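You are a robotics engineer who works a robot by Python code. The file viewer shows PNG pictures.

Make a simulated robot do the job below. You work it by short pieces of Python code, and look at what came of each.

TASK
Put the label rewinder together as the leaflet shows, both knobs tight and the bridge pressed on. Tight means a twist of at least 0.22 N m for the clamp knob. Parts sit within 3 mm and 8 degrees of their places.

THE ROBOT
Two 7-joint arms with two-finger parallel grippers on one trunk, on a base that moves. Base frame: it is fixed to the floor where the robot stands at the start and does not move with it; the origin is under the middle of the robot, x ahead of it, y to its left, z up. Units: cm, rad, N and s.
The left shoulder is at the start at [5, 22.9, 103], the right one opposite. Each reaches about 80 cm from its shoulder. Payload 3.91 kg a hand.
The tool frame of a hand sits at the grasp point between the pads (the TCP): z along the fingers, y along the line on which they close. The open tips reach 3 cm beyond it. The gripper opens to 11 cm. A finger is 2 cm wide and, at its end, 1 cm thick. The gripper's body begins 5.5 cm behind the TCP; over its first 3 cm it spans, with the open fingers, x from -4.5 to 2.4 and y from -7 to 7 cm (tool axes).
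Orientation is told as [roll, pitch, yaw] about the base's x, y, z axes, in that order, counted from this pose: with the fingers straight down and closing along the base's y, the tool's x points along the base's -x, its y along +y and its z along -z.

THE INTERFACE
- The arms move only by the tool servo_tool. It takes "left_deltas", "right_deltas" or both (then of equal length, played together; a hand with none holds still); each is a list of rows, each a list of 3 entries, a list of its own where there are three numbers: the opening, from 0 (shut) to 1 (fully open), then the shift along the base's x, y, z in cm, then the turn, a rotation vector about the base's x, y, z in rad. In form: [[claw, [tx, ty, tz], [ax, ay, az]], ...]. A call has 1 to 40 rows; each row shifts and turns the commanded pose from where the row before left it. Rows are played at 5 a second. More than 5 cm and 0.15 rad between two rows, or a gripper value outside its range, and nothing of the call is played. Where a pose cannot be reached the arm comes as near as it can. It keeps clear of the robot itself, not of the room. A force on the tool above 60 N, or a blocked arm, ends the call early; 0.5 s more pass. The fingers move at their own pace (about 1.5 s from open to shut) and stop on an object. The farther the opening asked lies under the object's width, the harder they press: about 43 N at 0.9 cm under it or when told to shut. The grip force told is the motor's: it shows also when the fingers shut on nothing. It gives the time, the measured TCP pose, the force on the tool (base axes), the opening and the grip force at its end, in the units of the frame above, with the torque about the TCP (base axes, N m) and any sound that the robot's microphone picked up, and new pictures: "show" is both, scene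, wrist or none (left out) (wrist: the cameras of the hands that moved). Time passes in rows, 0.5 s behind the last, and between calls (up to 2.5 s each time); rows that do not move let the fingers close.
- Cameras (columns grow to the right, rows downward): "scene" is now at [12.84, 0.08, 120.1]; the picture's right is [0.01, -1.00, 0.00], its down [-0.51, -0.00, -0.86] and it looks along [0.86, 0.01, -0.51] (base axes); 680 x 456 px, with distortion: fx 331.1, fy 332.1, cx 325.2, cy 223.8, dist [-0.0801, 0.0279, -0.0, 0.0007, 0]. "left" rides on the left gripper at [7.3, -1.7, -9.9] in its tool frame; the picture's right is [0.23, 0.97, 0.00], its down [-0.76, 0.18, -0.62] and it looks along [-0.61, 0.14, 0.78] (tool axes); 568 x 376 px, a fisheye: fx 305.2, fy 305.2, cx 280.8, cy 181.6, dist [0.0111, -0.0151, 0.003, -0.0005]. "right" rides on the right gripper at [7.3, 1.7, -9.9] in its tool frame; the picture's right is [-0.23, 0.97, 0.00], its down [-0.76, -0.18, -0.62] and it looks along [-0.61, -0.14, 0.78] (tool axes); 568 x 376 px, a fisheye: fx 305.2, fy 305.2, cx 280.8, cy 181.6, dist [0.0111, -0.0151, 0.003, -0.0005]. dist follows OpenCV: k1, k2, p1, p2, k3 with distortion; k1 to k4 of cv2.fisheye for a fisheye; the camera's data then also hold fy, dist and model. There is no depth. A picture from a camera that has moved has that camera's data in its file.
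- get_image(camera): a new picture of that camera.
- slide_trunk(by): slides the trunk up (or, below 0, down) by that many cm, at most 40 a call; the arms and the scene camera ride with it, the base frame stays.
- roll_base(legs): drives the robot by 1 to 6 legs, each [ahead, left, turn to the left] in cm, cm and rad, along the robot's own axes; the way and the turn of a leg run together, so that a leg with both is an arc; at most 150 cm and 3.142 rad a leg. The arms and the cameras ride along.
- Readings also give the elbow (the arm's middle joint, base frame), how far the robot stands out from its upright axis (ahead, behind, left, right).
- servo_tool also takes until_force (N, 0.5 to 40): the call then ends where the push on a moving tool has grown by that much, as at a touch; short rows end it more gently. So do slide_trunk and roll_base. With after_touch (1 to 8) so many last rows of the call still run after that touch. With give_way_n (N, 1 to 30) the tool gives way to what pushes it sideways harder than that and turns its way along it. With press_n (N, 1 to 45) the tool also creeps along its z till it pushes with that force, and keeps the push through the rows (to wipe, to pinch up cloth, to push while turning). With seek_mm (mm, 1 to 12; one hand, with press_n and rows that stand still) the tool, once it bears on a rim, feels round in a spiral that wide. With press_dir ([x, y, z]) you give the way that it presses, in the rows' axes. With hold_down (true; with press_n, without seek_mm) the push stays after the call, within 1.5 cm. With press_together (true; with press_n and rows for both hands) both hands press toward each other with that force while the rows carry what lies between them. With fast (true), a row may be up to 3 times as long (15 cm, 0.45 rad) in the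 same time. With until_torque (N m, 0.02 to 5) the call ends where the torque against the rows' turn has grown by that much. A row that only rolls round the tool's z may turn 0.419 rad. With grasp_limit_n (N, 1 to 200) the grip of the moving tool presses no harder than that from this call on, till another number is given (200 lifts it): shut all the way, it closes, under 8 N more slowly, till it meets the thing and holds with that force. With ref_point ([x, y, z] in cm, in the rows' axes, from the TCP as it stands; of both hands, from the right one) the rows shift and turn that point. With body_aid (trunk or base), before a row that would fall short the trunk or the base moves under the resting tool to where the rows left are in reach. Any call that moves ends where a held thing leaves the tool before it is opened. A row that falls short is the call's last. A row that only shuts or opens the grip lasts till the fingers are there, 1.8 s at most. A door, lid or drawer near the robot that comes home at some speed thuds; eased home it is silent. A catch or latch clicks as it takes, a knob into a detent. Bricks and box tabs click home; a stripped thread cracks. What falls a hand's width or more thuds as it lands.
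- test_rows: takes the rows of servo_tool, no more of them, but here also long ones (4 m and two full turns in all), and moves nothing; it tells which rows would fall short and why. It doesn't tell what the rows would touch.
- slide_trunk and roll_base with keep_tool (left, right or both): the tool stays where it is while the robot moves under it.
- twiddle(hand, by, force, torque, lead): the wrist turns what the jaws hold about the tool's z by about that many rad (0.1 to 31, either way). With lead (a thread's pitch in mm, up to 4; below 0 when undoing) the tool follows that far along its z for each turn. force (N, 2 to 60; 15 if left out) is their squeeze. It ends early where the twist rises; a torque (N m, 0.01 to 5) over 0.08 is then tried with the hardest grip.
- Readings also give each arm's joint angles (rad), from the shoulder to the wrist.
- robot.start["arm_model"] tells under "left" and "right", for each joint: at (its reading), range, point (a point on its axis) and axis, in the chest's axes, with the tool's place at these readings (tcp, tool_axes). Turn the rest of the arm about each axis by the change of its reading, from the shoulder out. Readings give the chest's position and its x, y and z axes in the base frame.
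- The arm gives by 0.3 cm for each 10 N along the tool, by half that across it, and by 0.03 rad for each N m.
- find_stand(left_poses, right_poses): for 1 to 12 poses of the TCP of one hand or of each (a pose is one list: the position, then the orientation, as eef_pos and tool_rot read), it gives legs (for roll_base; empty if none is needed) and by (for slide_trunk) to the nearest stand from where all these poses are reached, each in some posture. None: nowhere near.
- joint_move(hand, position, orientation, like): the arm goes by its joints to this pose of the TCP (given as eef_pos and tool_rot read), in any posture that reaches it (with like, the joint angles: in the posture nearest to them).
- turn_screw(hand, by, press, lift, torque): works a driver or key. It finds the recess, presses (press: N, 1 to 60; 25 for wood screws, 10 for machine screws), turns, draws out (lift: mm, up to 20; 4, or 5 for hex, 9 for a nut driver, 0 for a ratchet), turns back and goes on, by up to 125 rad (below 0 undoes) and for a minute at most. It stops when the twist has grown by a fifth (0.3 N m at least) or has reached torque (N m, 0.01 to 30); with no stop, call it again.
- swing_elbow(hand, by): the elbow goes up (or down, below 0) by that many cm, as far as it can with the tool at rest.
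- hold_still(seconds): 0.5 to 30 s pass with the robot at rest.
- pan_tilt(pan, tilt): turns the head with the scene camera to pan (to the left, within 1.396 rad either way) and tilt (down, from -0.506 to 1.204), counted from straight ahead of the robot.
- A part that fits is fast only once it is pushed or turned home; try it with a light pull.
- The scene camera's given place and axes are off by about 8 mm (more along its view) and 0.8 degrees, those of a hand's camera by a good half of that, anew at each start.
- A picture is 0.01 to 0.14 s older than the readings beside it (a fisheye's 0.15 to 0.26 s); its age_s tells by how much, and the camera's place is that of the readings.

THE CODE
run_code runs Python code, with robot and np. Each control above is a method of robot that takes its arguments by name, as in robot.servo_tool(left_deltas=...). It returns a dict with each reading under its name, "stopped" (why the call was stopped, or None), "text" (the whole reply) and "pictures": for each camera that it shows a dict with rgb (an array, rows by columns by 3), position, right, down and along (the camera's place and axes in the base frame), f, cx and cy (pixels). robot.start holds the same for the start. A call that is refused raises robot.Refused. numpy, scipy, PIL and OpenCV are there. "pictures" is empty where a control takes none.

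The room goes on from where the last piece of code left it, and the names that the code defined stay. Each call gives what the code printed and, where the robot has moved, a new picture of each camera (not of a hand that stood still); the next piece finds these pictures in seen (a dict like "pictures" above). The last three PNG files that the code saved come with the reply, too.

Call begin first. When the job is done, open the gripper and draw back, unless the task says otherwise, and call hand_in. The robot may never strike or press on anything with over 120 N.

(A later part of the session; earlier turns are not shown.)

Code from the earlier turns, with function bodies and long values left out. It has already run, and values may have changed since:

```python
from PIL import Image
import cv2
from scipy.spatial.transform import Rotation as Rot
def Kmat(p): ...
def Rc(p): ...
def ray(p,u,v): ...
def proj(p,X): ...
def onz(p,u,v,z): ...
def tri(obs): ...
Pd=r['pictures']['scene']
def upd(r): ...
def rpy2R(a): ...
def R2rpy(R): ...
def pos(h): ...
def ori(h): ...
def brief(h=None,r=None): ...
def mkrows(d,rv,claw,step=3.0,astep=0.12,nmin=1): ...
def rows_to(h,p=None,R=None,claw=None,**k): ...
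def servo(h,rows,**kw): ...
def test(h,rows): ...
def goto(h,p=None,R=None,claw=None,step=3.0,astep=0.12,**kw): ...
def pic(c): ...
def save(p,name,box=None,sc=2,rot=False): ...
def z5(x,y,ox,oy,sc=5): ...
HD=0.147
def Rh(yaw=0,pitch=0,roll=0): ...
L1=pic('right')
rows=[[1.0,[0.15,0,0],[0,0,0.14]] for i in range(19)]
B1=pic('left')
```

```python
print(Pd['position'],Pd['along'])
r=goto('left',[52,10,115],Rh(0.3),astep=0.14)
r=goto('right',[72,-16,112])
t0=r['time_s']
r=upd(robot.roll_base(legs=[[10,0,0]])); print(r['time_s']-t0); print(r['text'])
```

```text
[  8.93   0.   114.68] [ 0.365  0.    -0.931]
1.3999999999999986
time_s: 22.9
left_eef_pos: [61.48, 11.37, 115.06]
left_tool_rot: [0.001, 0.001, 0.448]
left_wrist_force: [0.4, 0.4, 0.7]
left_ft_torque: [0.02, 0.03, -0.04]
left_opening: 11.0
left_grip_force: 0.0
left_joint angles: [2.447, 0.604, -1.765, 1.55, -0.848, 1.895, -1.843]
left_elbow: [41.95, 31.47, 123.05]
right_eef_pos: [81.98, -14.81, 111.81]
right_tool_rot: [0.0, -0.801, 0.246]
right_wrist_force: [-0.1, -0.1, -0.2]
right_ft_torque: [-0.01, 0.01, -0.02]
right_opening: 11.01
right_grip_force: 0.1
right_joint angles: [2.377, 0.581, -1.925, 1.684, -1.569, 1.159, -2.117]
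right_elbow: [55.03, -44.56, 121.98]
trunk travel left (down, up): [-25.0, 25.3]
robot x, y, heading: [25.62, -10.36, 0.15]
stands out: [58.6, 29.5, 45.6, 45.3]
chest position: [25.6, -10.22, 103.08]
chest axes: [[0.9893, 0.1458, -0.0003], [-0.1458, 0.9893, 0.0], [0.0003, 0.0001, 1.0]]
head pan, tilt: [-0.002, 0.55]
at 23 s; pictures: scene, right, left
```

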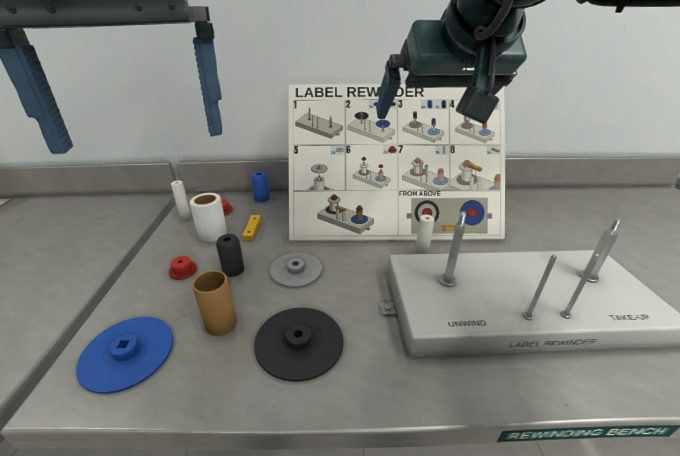

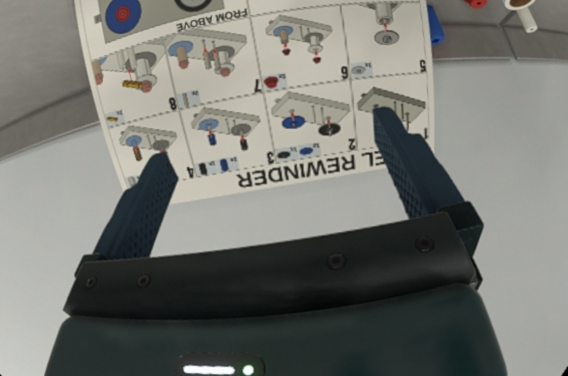

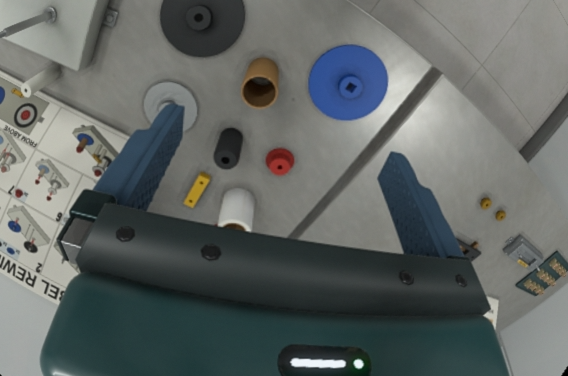

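```python
P2=dict(seen)
r=goto('right',[90,-7,106],Rh(0.1,-0.7)); brief('right')
L2=pic('right'); save(L2,'a.png',(40,0,530,260),3,True)
r=goto('right',[92,-20,107],Rh(0.1,-0.7)); brief('right')
L3=pic('right'); save(L3,'b.png',(40,0,530,260),3,True)
r=goto('right',[89,-9,103],Rh(0.1,-0.4)); brief('right')
L4=pic('right'); save(L4,'c.png',(40,0,530,260),3,True)
```

```text
right pos [90.05, -6.88, 106.09] rot [0.004, -0.699, 0.249] F [-0.1, -0.1, 0.9] T [0.01, -0.01, 0.01] open 11.01 grip 0.0 elb [60.6, -34.63, 118.53] stopped None
right pos [91.91, -20.17, 107.11] rot [0.001, -0.699, 0.243] F [-0.2, 0.7, -0.2] T [0.0, 0.01, -0.01] open 11.01 grip 0.1 elb [58.83, -44.0, 117.51] stopped None
right pos [89.12, -8.88, 102.75] rot [-0.001, -0.398, 0.244] F [1.1, -0.3, -0.4] T [-0.01, 0.03, -0.02] open 11.01 grip 0.0 elb [61.65, -32.63, 116.87] stopped None
at 27 s; pictures: scene, right, a.png, b.png, c.png
```

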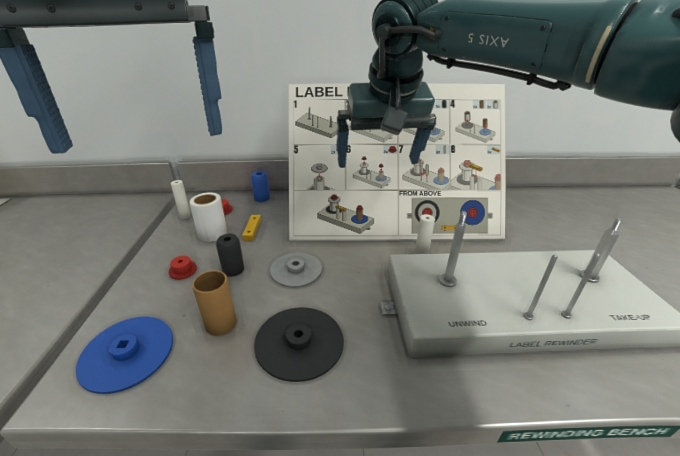

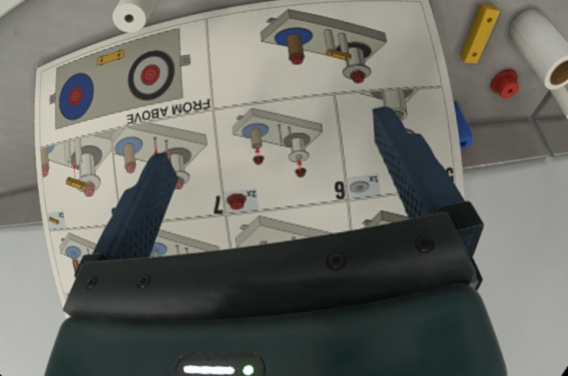

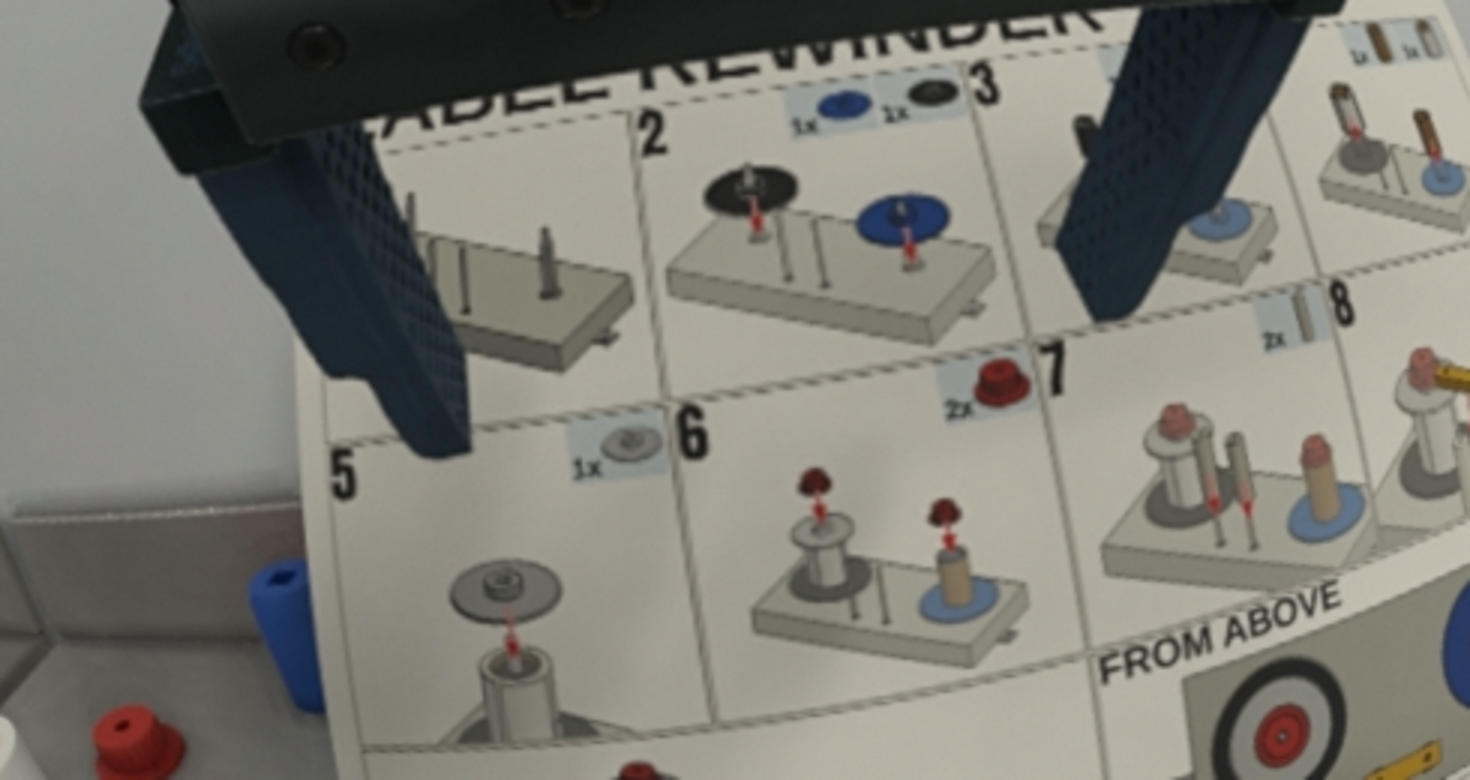

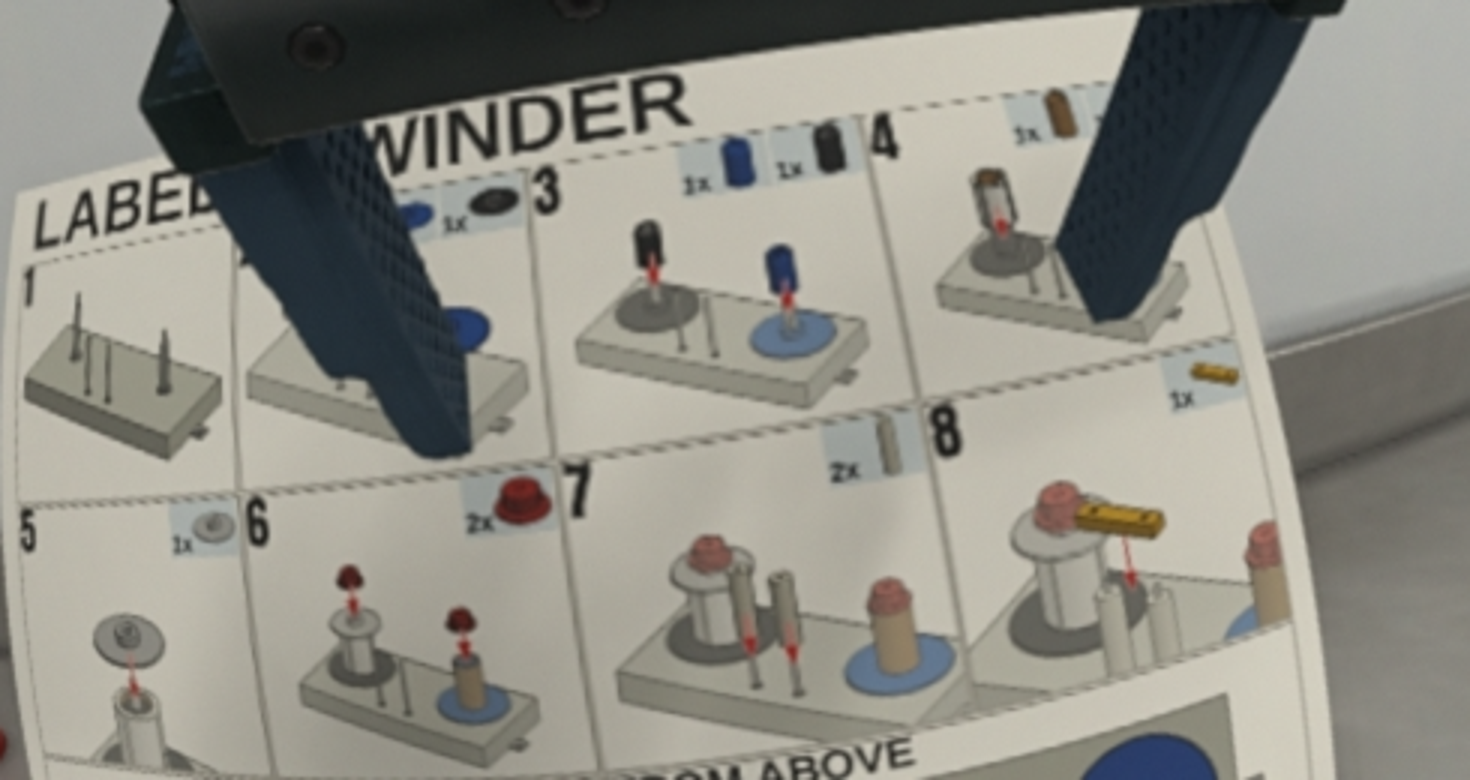

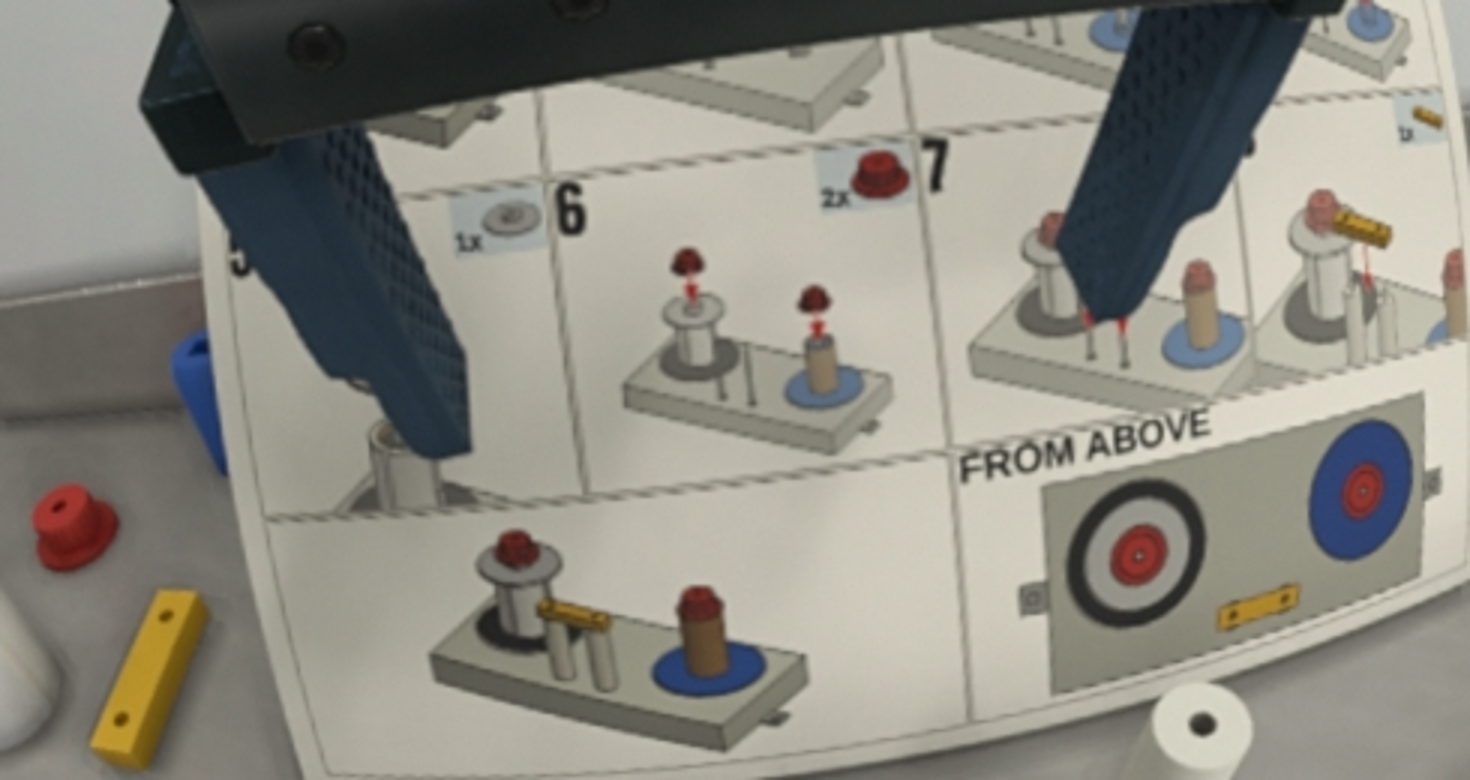

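```python
def cap(h):
    r=robot.get_image(camera=h); p=dict(r['pictures'][h])
    p['tcp']=pos(h); p['Rt']=ori(h); p['hand']=h
    return p
r=goto('right',[82,-12,112],Rh(0.1,-0.4))
r=goto('right',[62,-45,116],Rh(0,0)); brief('right')
VL=[]
def view(h,T,yaw,pitch,hgt,back=4,roll=0):
    R=Rh(yaw,pitch,roll)
    p=np.array(T,float)-R[:,2]*hgt+R[:,0]*back
    rows=rows_to(h,p,R,astep=0.14)
    t=test(h,rows[:40])
    if 'every row' not in t: print('skip',p,t); return None
    goto(h,p,R,astep=0.14); upd(robot.hold_still(seconds=0.5))
    return cap(h)
for T,yaw,pitch,hg in [((75,10,86),0,0,16),((78,10,86),0,-0.5,17),((74,10,86),-0.5,0,15),((74,10,86),0.7,0,15),((74,10,86),1.4,0,16),((74,10,86),2.2,0.1,16)]:
    v=view('left',T,yaw,pitch,hg)
    if v: VL.append(v); brief('left')
def montage(ims,name,cols=3):
    h,w=ims[0].shape[:2]; rws=(len(ims)+cols-1)//cols
    M=np.zeros((h*rws,w*cols,3),np.uint8)
    for i,im in enumerate(ims): M[(i//cols)*h:(i//cols+1)*h,(i%cols)*w:(i%cols+1)*w]=im
    Image.fromarray(M).save(name)
montage([v['rgb'][:270] for v in VL],'a.png',2)
```

```text
right pos [64.04, -41.67, 115.55] rot [0.005, -0.038, 0.161] F [0.8, 0.2, 0.0] T [-0.03, 0.04, -0.01] open 11.01 grip 0.1 elb [42.1, -56.83, 119.73] stopped None
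left pos [71.26, 9.4, 101.91] rot [-0.004, 0.0, 0.147] F [1.1, 0.3, 0.7] T [-0.02, -0.01, -0.02] open 11.0 grip 0.2 elb [49.26, 29.75, 117.39] stopped None
left pos [66.33, 8.21, 98.97] rot [0.007, -0.5, 0.147] F [-0.2, -0.3, 0.1] T [-0.05, -0.01, 0.04] open 11.0 grip 0.0 elb [44.47, 33.67, 118.51] stopped None
left pos [70.29, 11.43, 101.01] rot [-0.006, 0.0, -0.354] F [-0.5, 0.4, -0.1] T [0.04, 0.01, -0.04] open 11.0 grip 0.0 elb [48.36, 31.57, 116.63] stopped None
left pos [71.36, 7.07, 101.16] rot [0.004, 0.002, 0.852] F [-0.2, 0.9, -0.1] T [0.0, 0.01, 0.01] open 11.0 grip 0.2 elb [49.04, 27.2, 120.34] stopped None
left pos [74.03, 5.99, 101.98] rot [0.001, -0.001, 1.543] F [-0.9, 0.1, -0.3] T [0.01, 0.01, -0.04] open 11.0 grip 0.0 elb [50.06, 24.32, 120.95] stopped None
left pos [75.52, 8.33, 102.41] rot [-0.002, 0.099, 2.346] F [-0.6, 0.3, -0.1] T [-0.01, 0.03, -0.04] open 11.0 grip 0.1 elb [48.33, 24.95, 122.1] stopped None
at 45 s; pictures: scene, right, left, a.png
```

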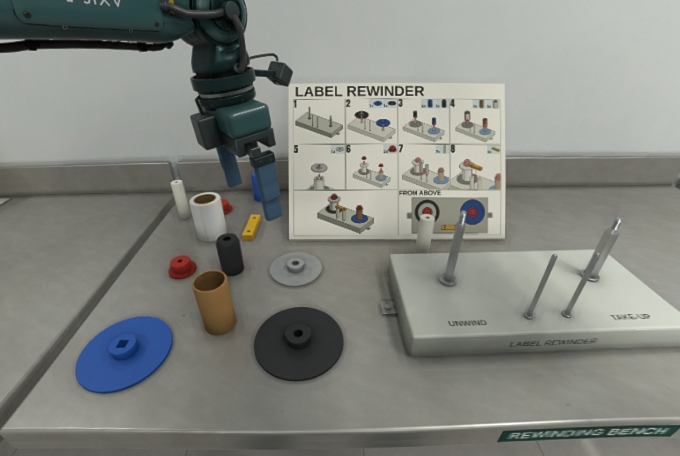

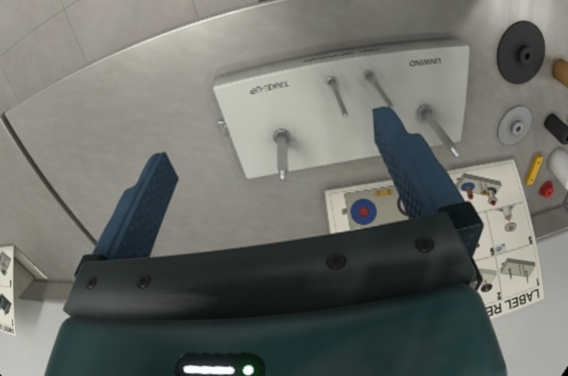

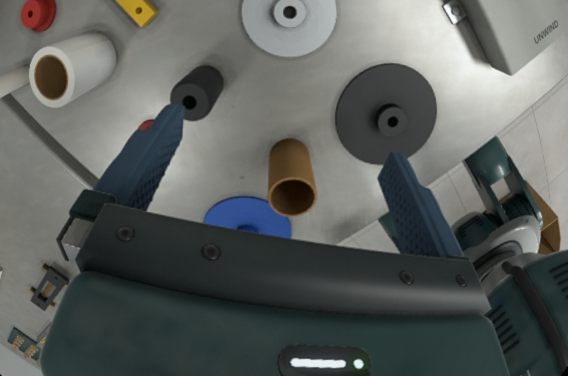

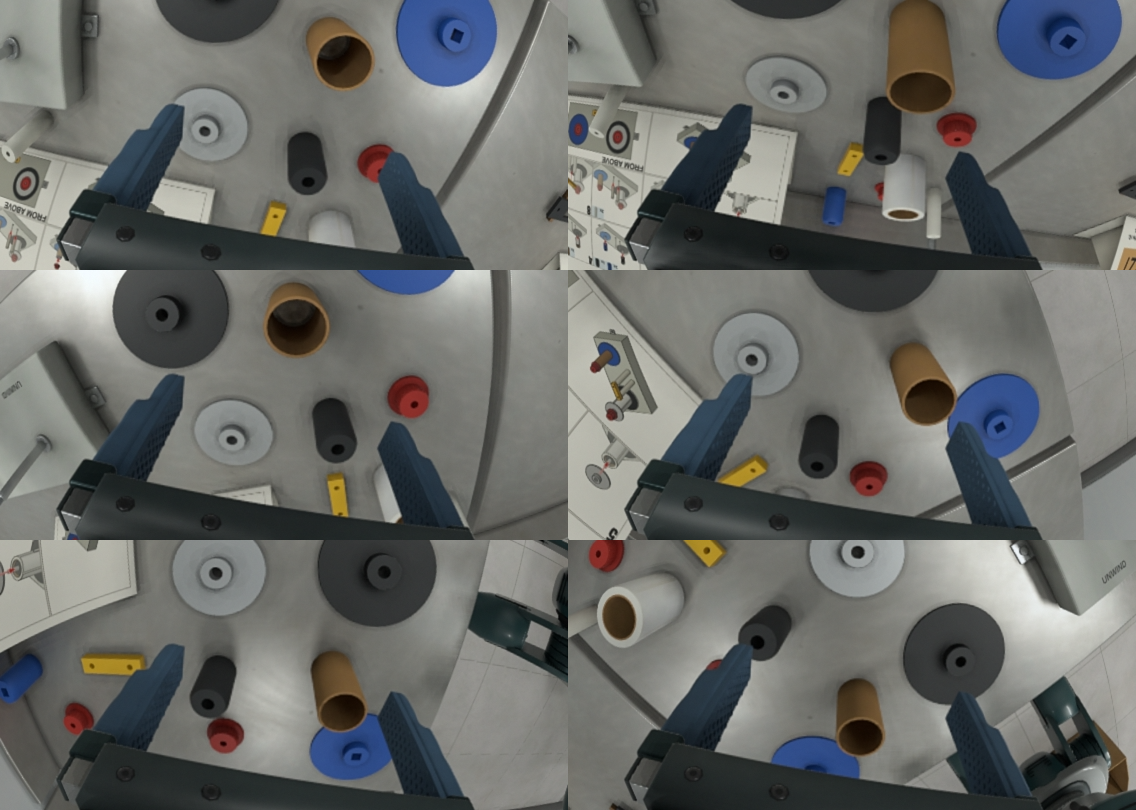

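```python
brief('right')
for T,yaw,pitch,hg,roll in [((76,8,86),2.9,0.0,15,0),((76,8,86),1.5,-0.35,18,0),((78,10,86),0.7,0,22,0.3),((76,8,86),0,-0.3,22,-0.3),((84,14,86),0,-0.3,14,0),((70,4,86),0,0.0,13,0),((66,16,86),0,0.0,13,0)]:
    v=view('left',T,yaw,pitch,hg,roll=roll)
    if v: VL.append(v); brief('left')
montage([v['rgb'][:270] for v in VL[6:]],'a.png',2)
```

```text
right pos [64.01, -41.66, 115.57] rot [0.002, -0.038, 0.158] F [0.3, 0.5, 0.1] T [-0.03, 0.02, 0.03] open 11.01 grip 0.1 elb [42.16, -57.17, 119.94] stopped None
left pos [80.04, 7.48, 100.93] rot [0.001, 0.002, 3.044] F [-0.2, 0.8, 0.0] T [0.01, 0.02, -0.03] open 11.0 grip 0.0 elb [52.28, 20.22, 119.39] stopped None
left pos [76.81, -1.85, 101.55] rot [-0.008, -0.352, 1.659] F [0.4, -0.3, -0.8] T [-0.02, -0.03, -0.03] open 11.0 grip 0.0 elb [54.04, 11.01, 118.44] stopped None
skip [ 80.223   2.697 107.017] left hand would fall short: row 6, 7 (row 6: joint 3, 6 at its end (1 is at the shoulder); short by 0.7 cm and 0.07 rad; the last pose is in reach with the trunk moved by 10.0 cm; with body_aid the robot looks for a place from which the rows are in reach)
left pos [65.02, 12.98, 104.84] rot [-0.296, -0.305, 0.141] F [0.0, 0.9, -0.2] T [-0.01, 0.02, 0.01] open 11.0 grip 0.1 elb [38.83, 39.35, 115.46] stopped None
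left pos [76.17, 12.81, 98.29] rot [0.0, -0.294, 0.145] F [0.4, 0.0, 0.0] T [0.02, 0.02, 0.06] open 11.0 grip 0.1 elb [47.93, 31.94, 116.03] stopped None
left pos [65.89, 3.51, 98.95] rot [-0.002, -0.006, 0.147] F [-0.3, -0.1, 0.0] T [-0.01, -0.01, 0.01] open 11.0 grip 0.0 elb [49.22, 28.88, 118.17] stopped None
left pos [62.1, 15.24, 99.0] rot [-0.002, 0.001, 0.148] F [-0.3, 0.5, 0.4] T [0.01, -0.05, 0.01] open 11.0 grip 0.1 elb [41.58, 37.28, 115.74] stopped None
at 59 s; pictures: scene, left, a.png
```

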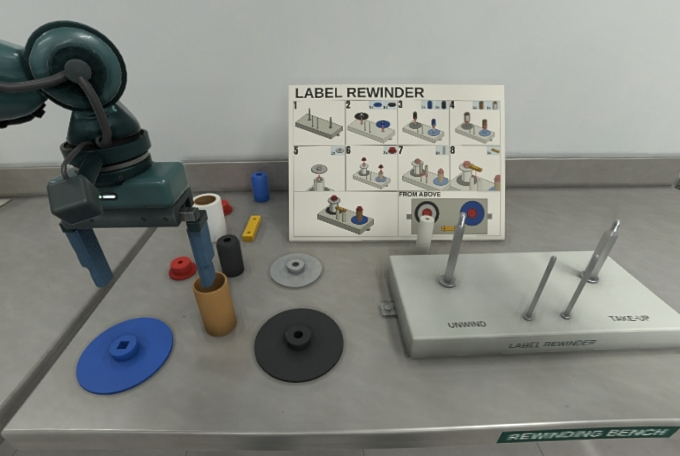

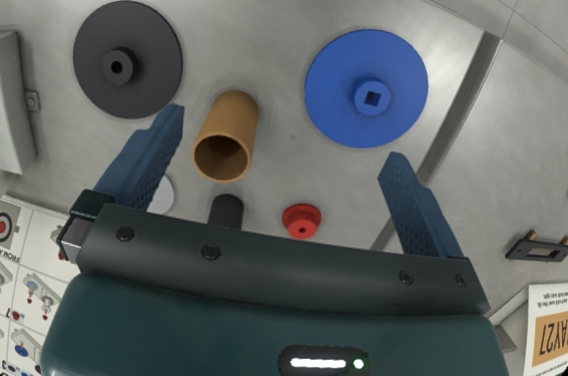

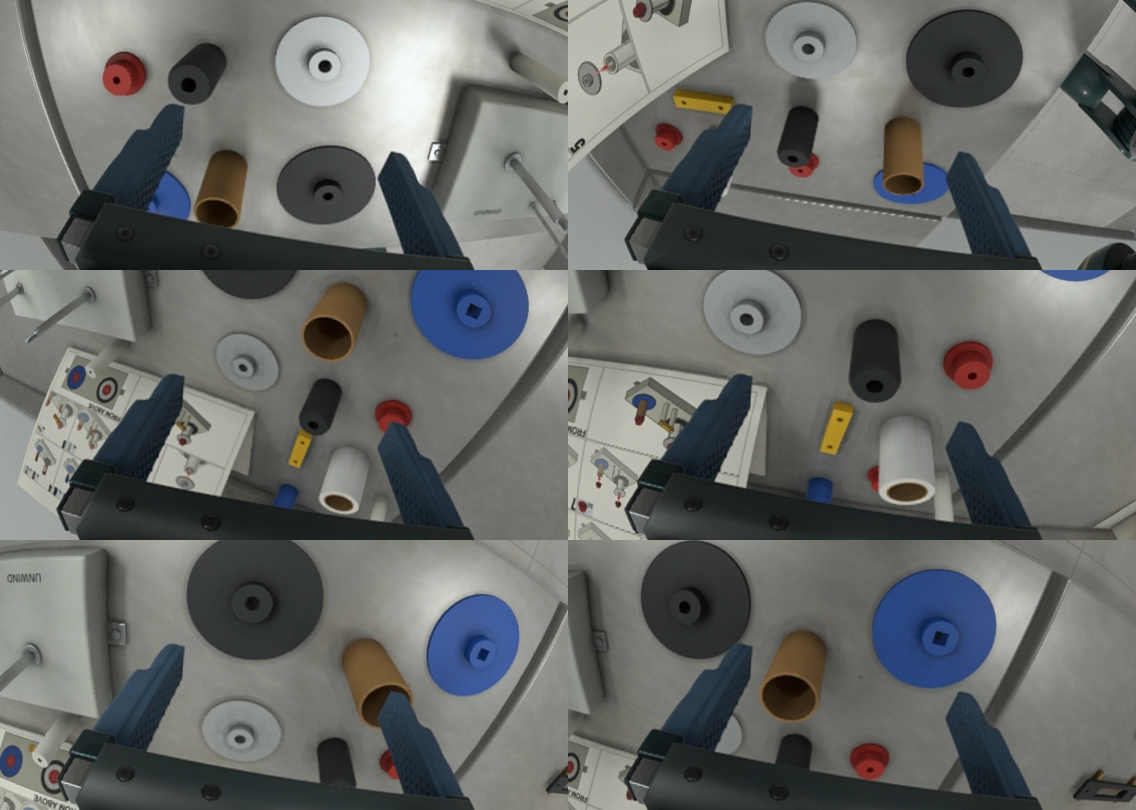

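```python
from scipy import ndimage as ndi
from scipy.optimize import least_squares
from PIL import ImageDraw
FEAT={'bluedisc':([61.65,21.9,84.8],0.6),'blackdisc':([66.9,-0.6,85.1],0.5),'grey':([81.6,3.1,84.9],0.5),'knob1':([78.7,22.8,85.3],0.35),'blacksl':([80.4,14.2,89.7],0.5)}
def blob(p,X,rad,win=None,uv=None):
    if uv is None: uv=proj(p,X)[0]
    d=np.linalg.norm(np.array(X)-p['position']); rp=rad/d*p['f']
    w=int(win or max(12,rp*3))
    u0,v0=int(round(uv[0])),int(round(uv[1]))
    if u0-w<0 or v0-4<0 or u0+w>=p['rgb'].shape[1] or v0>235: return None
    y0=max(0,v0-w)
    c=p['rgb'][y0:v0+w+1,u0-w:u0+w+1].astype(float).max(2)
    # matched filter: dark disc with brighter ring
    L=np.log(c+10)
    a=ndi.gaussian_filter(L,rp*0.5); b=ndi.gaussian_filter(L,rp*1.1)
    sc=b-a
    yy,xx=np.mgrid[:c.shape[0],:c.shape[1]]
    sc[np.hypot(xx-w,yy-(v0-y0))>w*0.8]=-9
    iy,ix=np.unravel_index(sc.argmax(),sc.shape)
    S=4; cu=cv2.resize(c,None,fx=S,fy=S,interpolation=cv2.INTER_CUBIC)
    Y,Xx=np.mgrid[:cu.shape[0],:cu.shape[1]]; Xx=(Xx+0.5)/S-0.5; Y=(Y+0.5)/S-0.5
    cx,cy=ix,iy
    for it in range(3):
        rr=np.hypot(Xx-cx,Y-cy)
        dark=np.percentile(cu[rr<rp*0.6],60); ring=np.median(cu[(rr>rp*1.25)&(rr<rp*1.7)])
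        m=(cu<dark+(ring-dark)*0.55)&(rr<rp*1.6)
        lab,n=ndi.label(m)
        if n==0: return None
        k=np.argmax(ndi.sum(m&(rr<rp),lab,range(1,n+1)))+1
        m=ndi.binary_fill_holes(lab==k); cx,cy=Xx[m].mean(),Y[m].mean()
    return (u0-w+cx,y0+cy)
def tile(p,uv,w=20,S=4,marks=[],label=''):
    im=np.pad(p['rgb'],((w+50,w+50),(w+50,w+50),(0,0)))
    u0,v0=int(round(uv[0])),int(round(uv[1]))
    c=im[v0+50:v0+2*w+50,u0+50:u0+2*w+50]
    I=Image.fromarray(c).resize((2*w*S,2*w*S),Image.BICUBIC); D=ImageDraw.Draw(I)
    for m,col in marks:
        x=(m[0]-u0+w+0.5)*S-0.5;y=(m[1]-v0+w+0.5)*S-0.5
        D.line([x-4,y,x+4,y],fill=col);D.line([x,y-4,x,y+4],fill=col)
    D.text((2,2),label,fill=(255,255,0))
    return np.array(I)
OB={};tl=[]
for i,p in enumerate(VL):
    for k,(X,rad) in FEAT.items():
        b=blob(p,X,rad,win=18)
        if b: OB[(i,k)]=b; tl.append(tile(p,b,marks=[(b,(0,255,0)),(proj(p,X)[0],(255,0,255))],label=f'{i} {k}'))
montage(tl,'a.png',9)
```

```text
at 59 s; pictures: a.png
```

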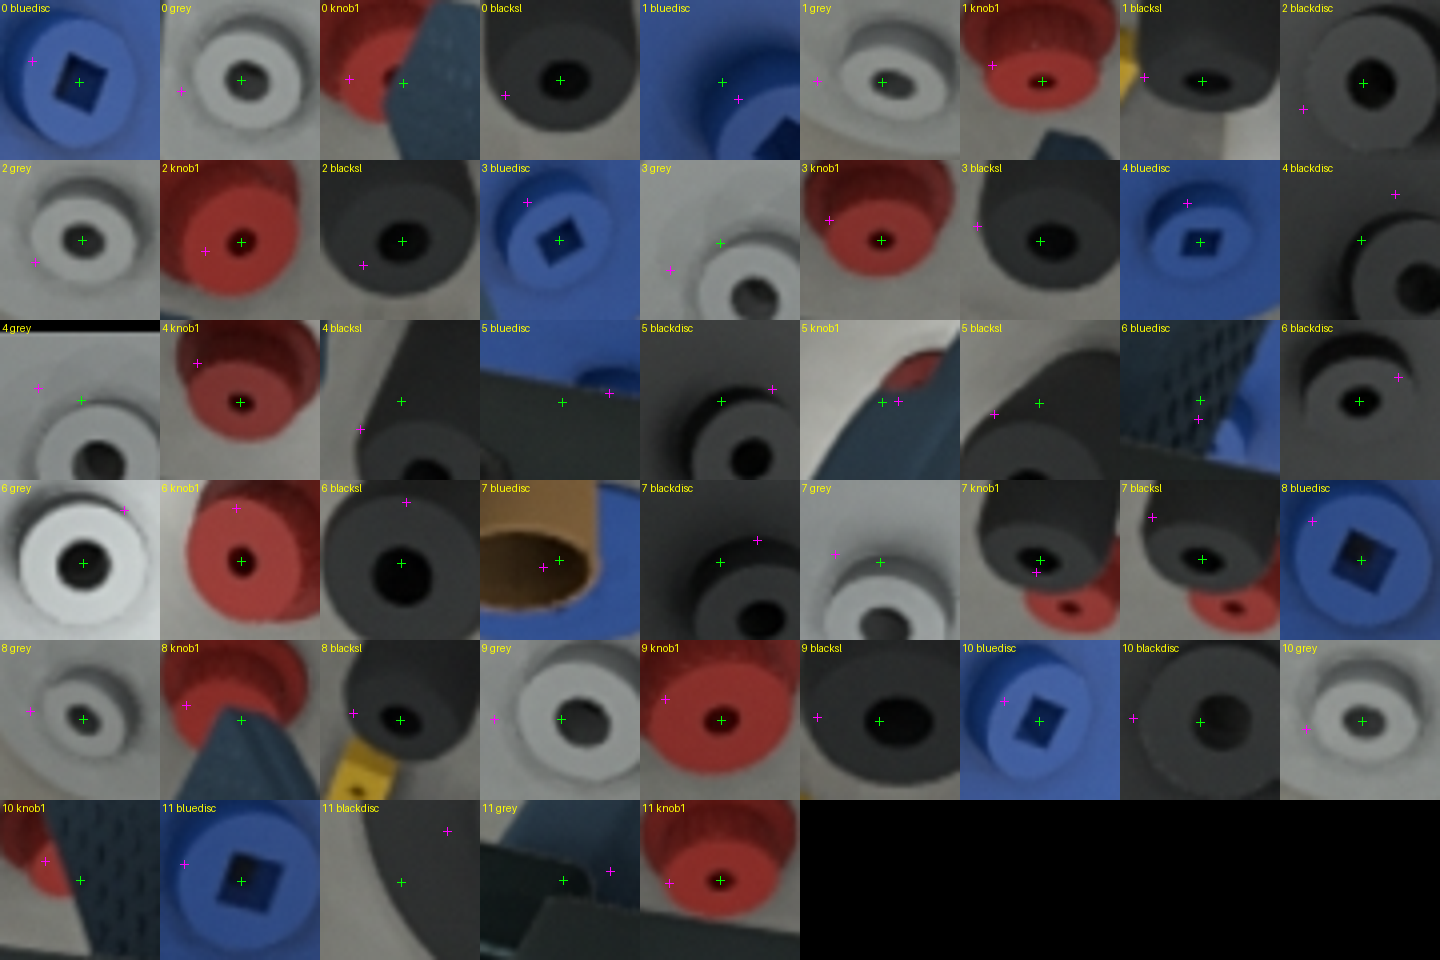

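```python
occ={(0,'knob1'),(5,'bluedisc'),(5,'knob1'),(6,'bluedisc'),(7,'bluedisc'),(8,'knob1'),(10,'knob1'),(11,'grey')}
bad={(1,'bluedisc'),(3,'grey'),(4,'blackdisc'),(4,'grey'),(4,'blacksl'),(5,'blackdisc'),(5,'blacksl'),(7,'blackdisc'),(7,'grey'),(7,'knob1'),(11,'blackdisc')}
HE={'left':np.zeros(6),'right':np.zeros(6)}
def cc(p,he=None,dp=None):
    # corrected camera: he = shift (cam axes) and rotvec (cam axes)
    if he is None: he=HE[p['hand']]
    q=dict(p); R=Rc(p); q['position']=np.array(p['position'])+R@he[:3]
    R2=R@Rot.from_rotvec(he[3:6]).as_matrix()
    if dp is not None:
        q['position']=q['position']+dp[:3]; R2=Rot.from_rotvec(dp[3:]).as_matrix()@R2
    q['right'],q['down'],q['along']=R2.T
    return q
def ba(views,OB,X0,he0,fit_he=True,sp=0.07,sr=0.002,px=0.4):
    names=list(X0); n=len(views)
    def unpack(x): return x[:6],{k:x[6+3*j:9+3*j] for j,k in enumerate(names)},x[6+3*len(names):].reshape(n,6)
    def res(x,raw=False):
        he,X,dp=unpack(x); C=[cc(v,he,dp[i]) for i,v in enumerate(views)]
        rr=[(proj(C[i],X[k])[0]-uv)/px for (i,k),uv in OB.items()]
        if raw: return rr
        pr=np.r_[he[:3]/0.5,he[3:]/0.01] if fit_he else (he-he0)/1e-5
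        return np.r_[np.ravel(rr),pr,(dp[:,:3]/sp).ravel(),(dp[:,3:]/sr).ravel()]
    x0=np.r_[he0,np.ravel([X0[k] for k in names]),np.zeros(6*n)]
    o=least_squares(res,x0,loss='soft_l1',f_scale=2)
    cov=np.linalg.inv(o.jac.T@o.jac); sd=np.sqrt(np.diag(cov))
    he,X,dp=unpack(o.x); rr=np.array(res(o.x,True))*px
    return he,X,dp,rr,unpack(sd)
OB1={k:np.array(v) for k,v in OB.items() if k not in occ and k not in bad}
he,X,dp,rr,sd=ba(VL,OB1,{k:v[0] for k,v in FEAT.items()},np.zeros(6))
print(he,X,np.abs(rr).max(),rr.std())
OB={};tl=[]
for i,p in enumerate(VL):
    q=cc(p,he,dp[i])
    for k,(X_,rad) in FEAT.items():
        if (i,k) in occ: continue
        b=blob(q,X[k],rad*1.1,win=14)
        if b: OB[(i,k)]=np.array(b); tl.append(tile(p,b,marks=[(b,(0,255,0)),(proj(q,X[k])[0],(255,0,255))],label=f'{i} {k}'))
montage(tl,'a.png',9)
he,X,dp,rr,sd=ba(VL,OB,X,he)
print(he,sd[0]);print(X,sd[1]);print(dp);print(np.abs(rr).max(),rr.std())
```

```text
[ 0.015 -0.177 -0.761  0.003 -0.01  -0.008] {'bluedisc': array([61.003, 22.712, 85.213]), 'blackdisc': array([66.05 ,  0.378, 85.085]), 'grey': array([80.698,  4.052, 84.834]), 'knob1': array([77.689, 23.54 , 85.636]), 'blacksl': array([79.457, 14.922, 89.662])} 0.987868580031602 0.3021450759508905
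[-0.24  -0.036 -1.143  0.004 -0.003 -0.007] [0.089 0.114 0.159 0.002 0.003 0.004]
{'bluedisc': array([60.848, 22.941, 85.143]), 'blackdisc': array([65.974,  0.513, 85.108]), 'grey': array([80.749,  4.104, 84.898]), 'knob1': array([77.805, 23.711, 85.628]), 'blacksl': array([79.375, 14.998, 89.895])} {'bluedisc': array([0.1  , 0.106, 0.161]), 'blackdisc': array([0.073, 0.076, 0.159]), 'grey': array([0.057, 0.054, 0.159]), 'knob1': array([0.074, 0.094, 0.164]), 'blacksl': array([0.051, 0.05 , 0.151])}
[[ 0.086  0.063 -0.025  0.001 -0.002 -0.   ]
 [-0.009 -0.078  0.102 -0.    -0.001 -0.002]
 [-0.026  0.019  0.002  0.     0.001 -0.   ]
 [ 0.03   0.013 -0.018 -0.    -0.001  0.   ]
 [-0.01  -0.041 -0.021 -0.001  0.001  0.   ]
 [ 0.021  0.015 -0.022  0.    -0.001 -0.   ]
 [-0.003  0.021  0.05   0.     0.001 -0.001]
 [-0.033 -0.031 -0.038 -0.001  0.     0.001]
 [-0.003 -0.025 -0.003 -0.001  0.    -0.   ]
 [-0.017 -0.009  0.021 -0.     0.    -0.   ]
 [-0.011  0.055 -0.047  0.     0.001  0.001]
 [-0.014 -0.005  0.018 -0.     0.    -0.   ]]
0.3606386829670214 0.10555338726403404
at 59 s; pictures: a.png
```

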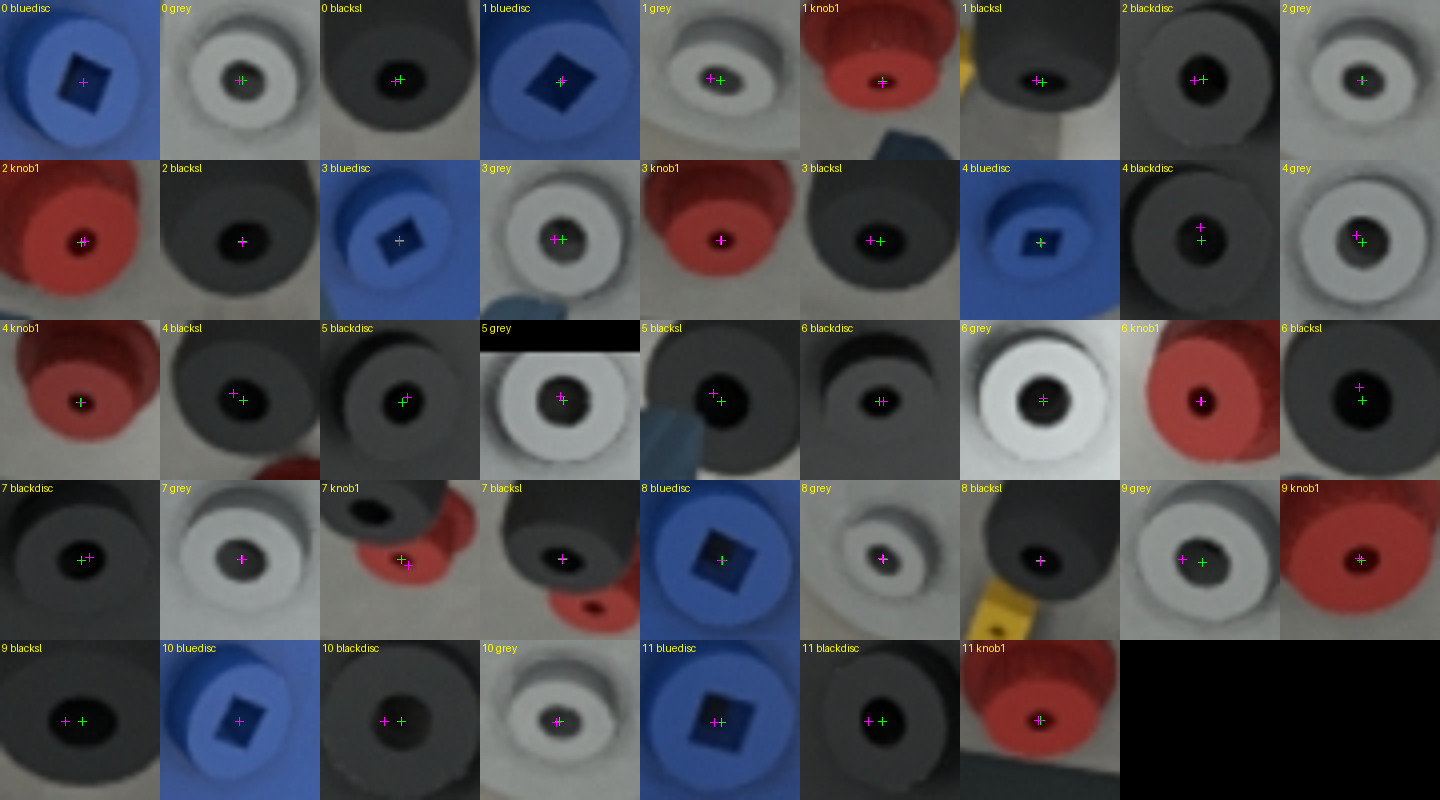

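```python
HE['left']=he.copy(); XL=X; DPL=dp.copy()
CV=[cc(v,he,dp[i]) for i,v in enumerate(VL)]
# mask of the gripper (open) in the left camera
gm=np.ones((376,568),np.uint8)
cv2.fillPoly(gm,[np.array([[0,376],[0,230],[70,188],[92,185],[130,128],[165,98],[190,100],[185,145],[155,212],[380,248],[400,243],[374,185],[385,148],[408,148],[438,185],[470,255],[568,255],[568,376]])],0)
def circ(c,r,n=72,a0=0,a1=2*np.pi):
    a=np.linspace(a0,a1,n,endpoint=False); return np.c_[c[0]+r*np.cos(a),c[1]+r*np.sin(a),np.full(n,c[2])]
def edgepts(p,c,r,w=3,mask=gm,side=None,thr=6):
    P=circ(c,r); U=proj(p,P); U2=proj(p,circ(c,r+0.05)); 
    T=np.roll(U,-1,0)-np.roll(U,1,0); N=np.c_[T[:,1],-T[:,0]]; N/=np.linalg.norm(N,axis=1)[:,None]
    im=p['rgb'].astype(np.float32); out=[]
    t=np.arange(-w-1,w+1.01,0.25)
    for j in range(len(P)):
        u,v=U[j]
        if not(w+2<u<im.shape[1]-w-3 and w+2<v<im.shape[0]-w-3): continue
        if mask is not None and not mask[int(v),int(u)]: continue
        far=np.dot(P[j,:2]-c[:2],P[j,:2]-p['position'][:2])>0
        if side=='far' and not far: continue
        if side=='near' and far: continue
        xs=(u+t*N[j,0]).astype(np.float32)[None]; ys=(v+t*N[j,1]).astype(np.float32)[None]
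        pr=cv2.remap(im,xs,ys,cv2.INTER_CUBIC)[0]
        g=np.linalg.norm(pr[4:]-pr[:-4],axis=1); k=g.argmax()
        if g[k]<thr or k==0 or k==len(g)-1: continue
        d=0.5*(g[k-1]-g[k+1])/(g[k-1]-2*g[k]+g[k+1]+1e-9)
        out.append(U[j]+N[j]*(t[k+2]+0.25*d))
    return np.array(out)
def fitcirc(views,c,r,side=None,ws=(5,3,2),fixz=False,fixr=False,mask=gm,thr=6):
    c=np.array(c,float)
    for w in ws:
        D=[]
        for p in views:
            E=edgepts(p,c,r,w,mask,side,thr)
            if len(E): D.append((np.array(p['position']),np.array([ray(p,*e) for e in E])))
        z0,r0=c[2],r
        def res(x):
            o=[]
            for o_,d in D:
                Q=o_+d*((x[2]-o_[2])/d[:,2])[:,None]; o.append(np.hypot(Q[:,0]-x[0],Q[:,1]-x[1])-x[3])
            return np.r_[np.concatenate(o),(x[2]-z0)*(100 if fixz else 0),(x[3]-r0)*(100 if fixr else 0)]
        o=least_squares(res,np.r_[c,r],loss='cauchy',f_scale=0.04); c=o.x[:3]; r=o.x[3]
    return c,r,np.median(np.abs(o.fun)),len(o.fun)
def draw(p,curves,name=None,box=None,sc=3):
    box=box or (0,0,p['rgb'].shape[1],p['rgb'].shape[0])
    im=p['rgb'][box[1]:box[3],box[0]:box[2]]
    I=Image.fromarray(im).resize((int(im.shape[1]*sc),int(im.shape[0]*sc)),Image.BICUBIC); D=ImageDraw.Draw(I)
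    for C in curves:
        for u,v in proj(p,C):
            x=(u-box[0]+0.5)*sc-0.5;y=(v-box[1]+0.5)*sc-0.5
            D.ellipse([x-1,y-1,x+1,y+1],fill=(0,255,0))
    if name: I.save(name)
    return np.array(I)
G={}
for k,c,r_,side in [('blue_out',[60.85,22.94,83.8],5.5,'far'),('blue_hub',XL['bluedisc'],1.55,'far'),('black_out',[65.97,0.51,83.8],5.5,'far'),('black_hub',XL['blackdisc'],1.55,'far'),('grey_out',[80.75,4.1,83.8],4.0,'far'),('grey_hub',XL['grey'],1.25,None),('knob_top',XL['knob1'],1.45,'far'),('knob_skirt',[77.8,23.7,84],2.1,None),('core_top',[67.5,12.3,91.3],2.15,'far'),('roll_top',[89.3,23.4,91.3],3.0,'far')]:
    G[k]=fitcirc(CV,c,r_,side,ws=(7,5,3,2,2)); print(k,G[k])
cur=[circ(g[0],g[1],48) for g in G.values()]
draw(CV[2],cur,'a.png',(60,0,500,260));draw(CV[9],cur,'b.png',(60,0,500,260));draw(CV[11],cur,'c.png',(60,0,500,260));
```

```text
blue_out (array([60.85 , 22.929, 83.938]), np.float64(5.941962285313997), np.float64(0.020102757026760898), 327)
blue_hub (array([61.393, 22.965, 84.788]), np.float64(1.1991699307938546), np.float64(0.11081499836711473), 227)
black_out (array([65.974,  0.522, 83.837]), np.float64(5.965427482849647), np.float64(0.016796125265759354), 382)
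black_hub (array([65.979,  0.531, 85.126]), np.float64(1.6524282055621777), np.float64(0.03793290898753654), 184)
grey_out (array([80.748,  4.113, 83.923]), np.float64(4.423988171496381), np.float64(0.0181100709920079), 435)
grey_hub (array([80.751,  4.109, 84.914]), np.float64(0.6019470181188826), np.float64(0.01497377532960742), 794)
knob_top (array([77.808, 23.717, 85.576]), np.float64(1.6565404882904426), np.float64(0.021034061630488488), 313)
knob_skirt (array([77.8  , 23.718, 83.683]), np.float64(2.4215558322500708), np.float64(0.03354636080597384), 589)
core_top (array([67.487, 12.323, 91.499]), np.float64(1.9766624640176744), np.float64(0.01788833022134151), 369)
roll_top (array([89.583, 23.421, 91.528]), np.float64(2.852908673450638), np.float64(0.01997460457499689), 140)
at 59 s; pictures: a.png, b.png, c.png
```

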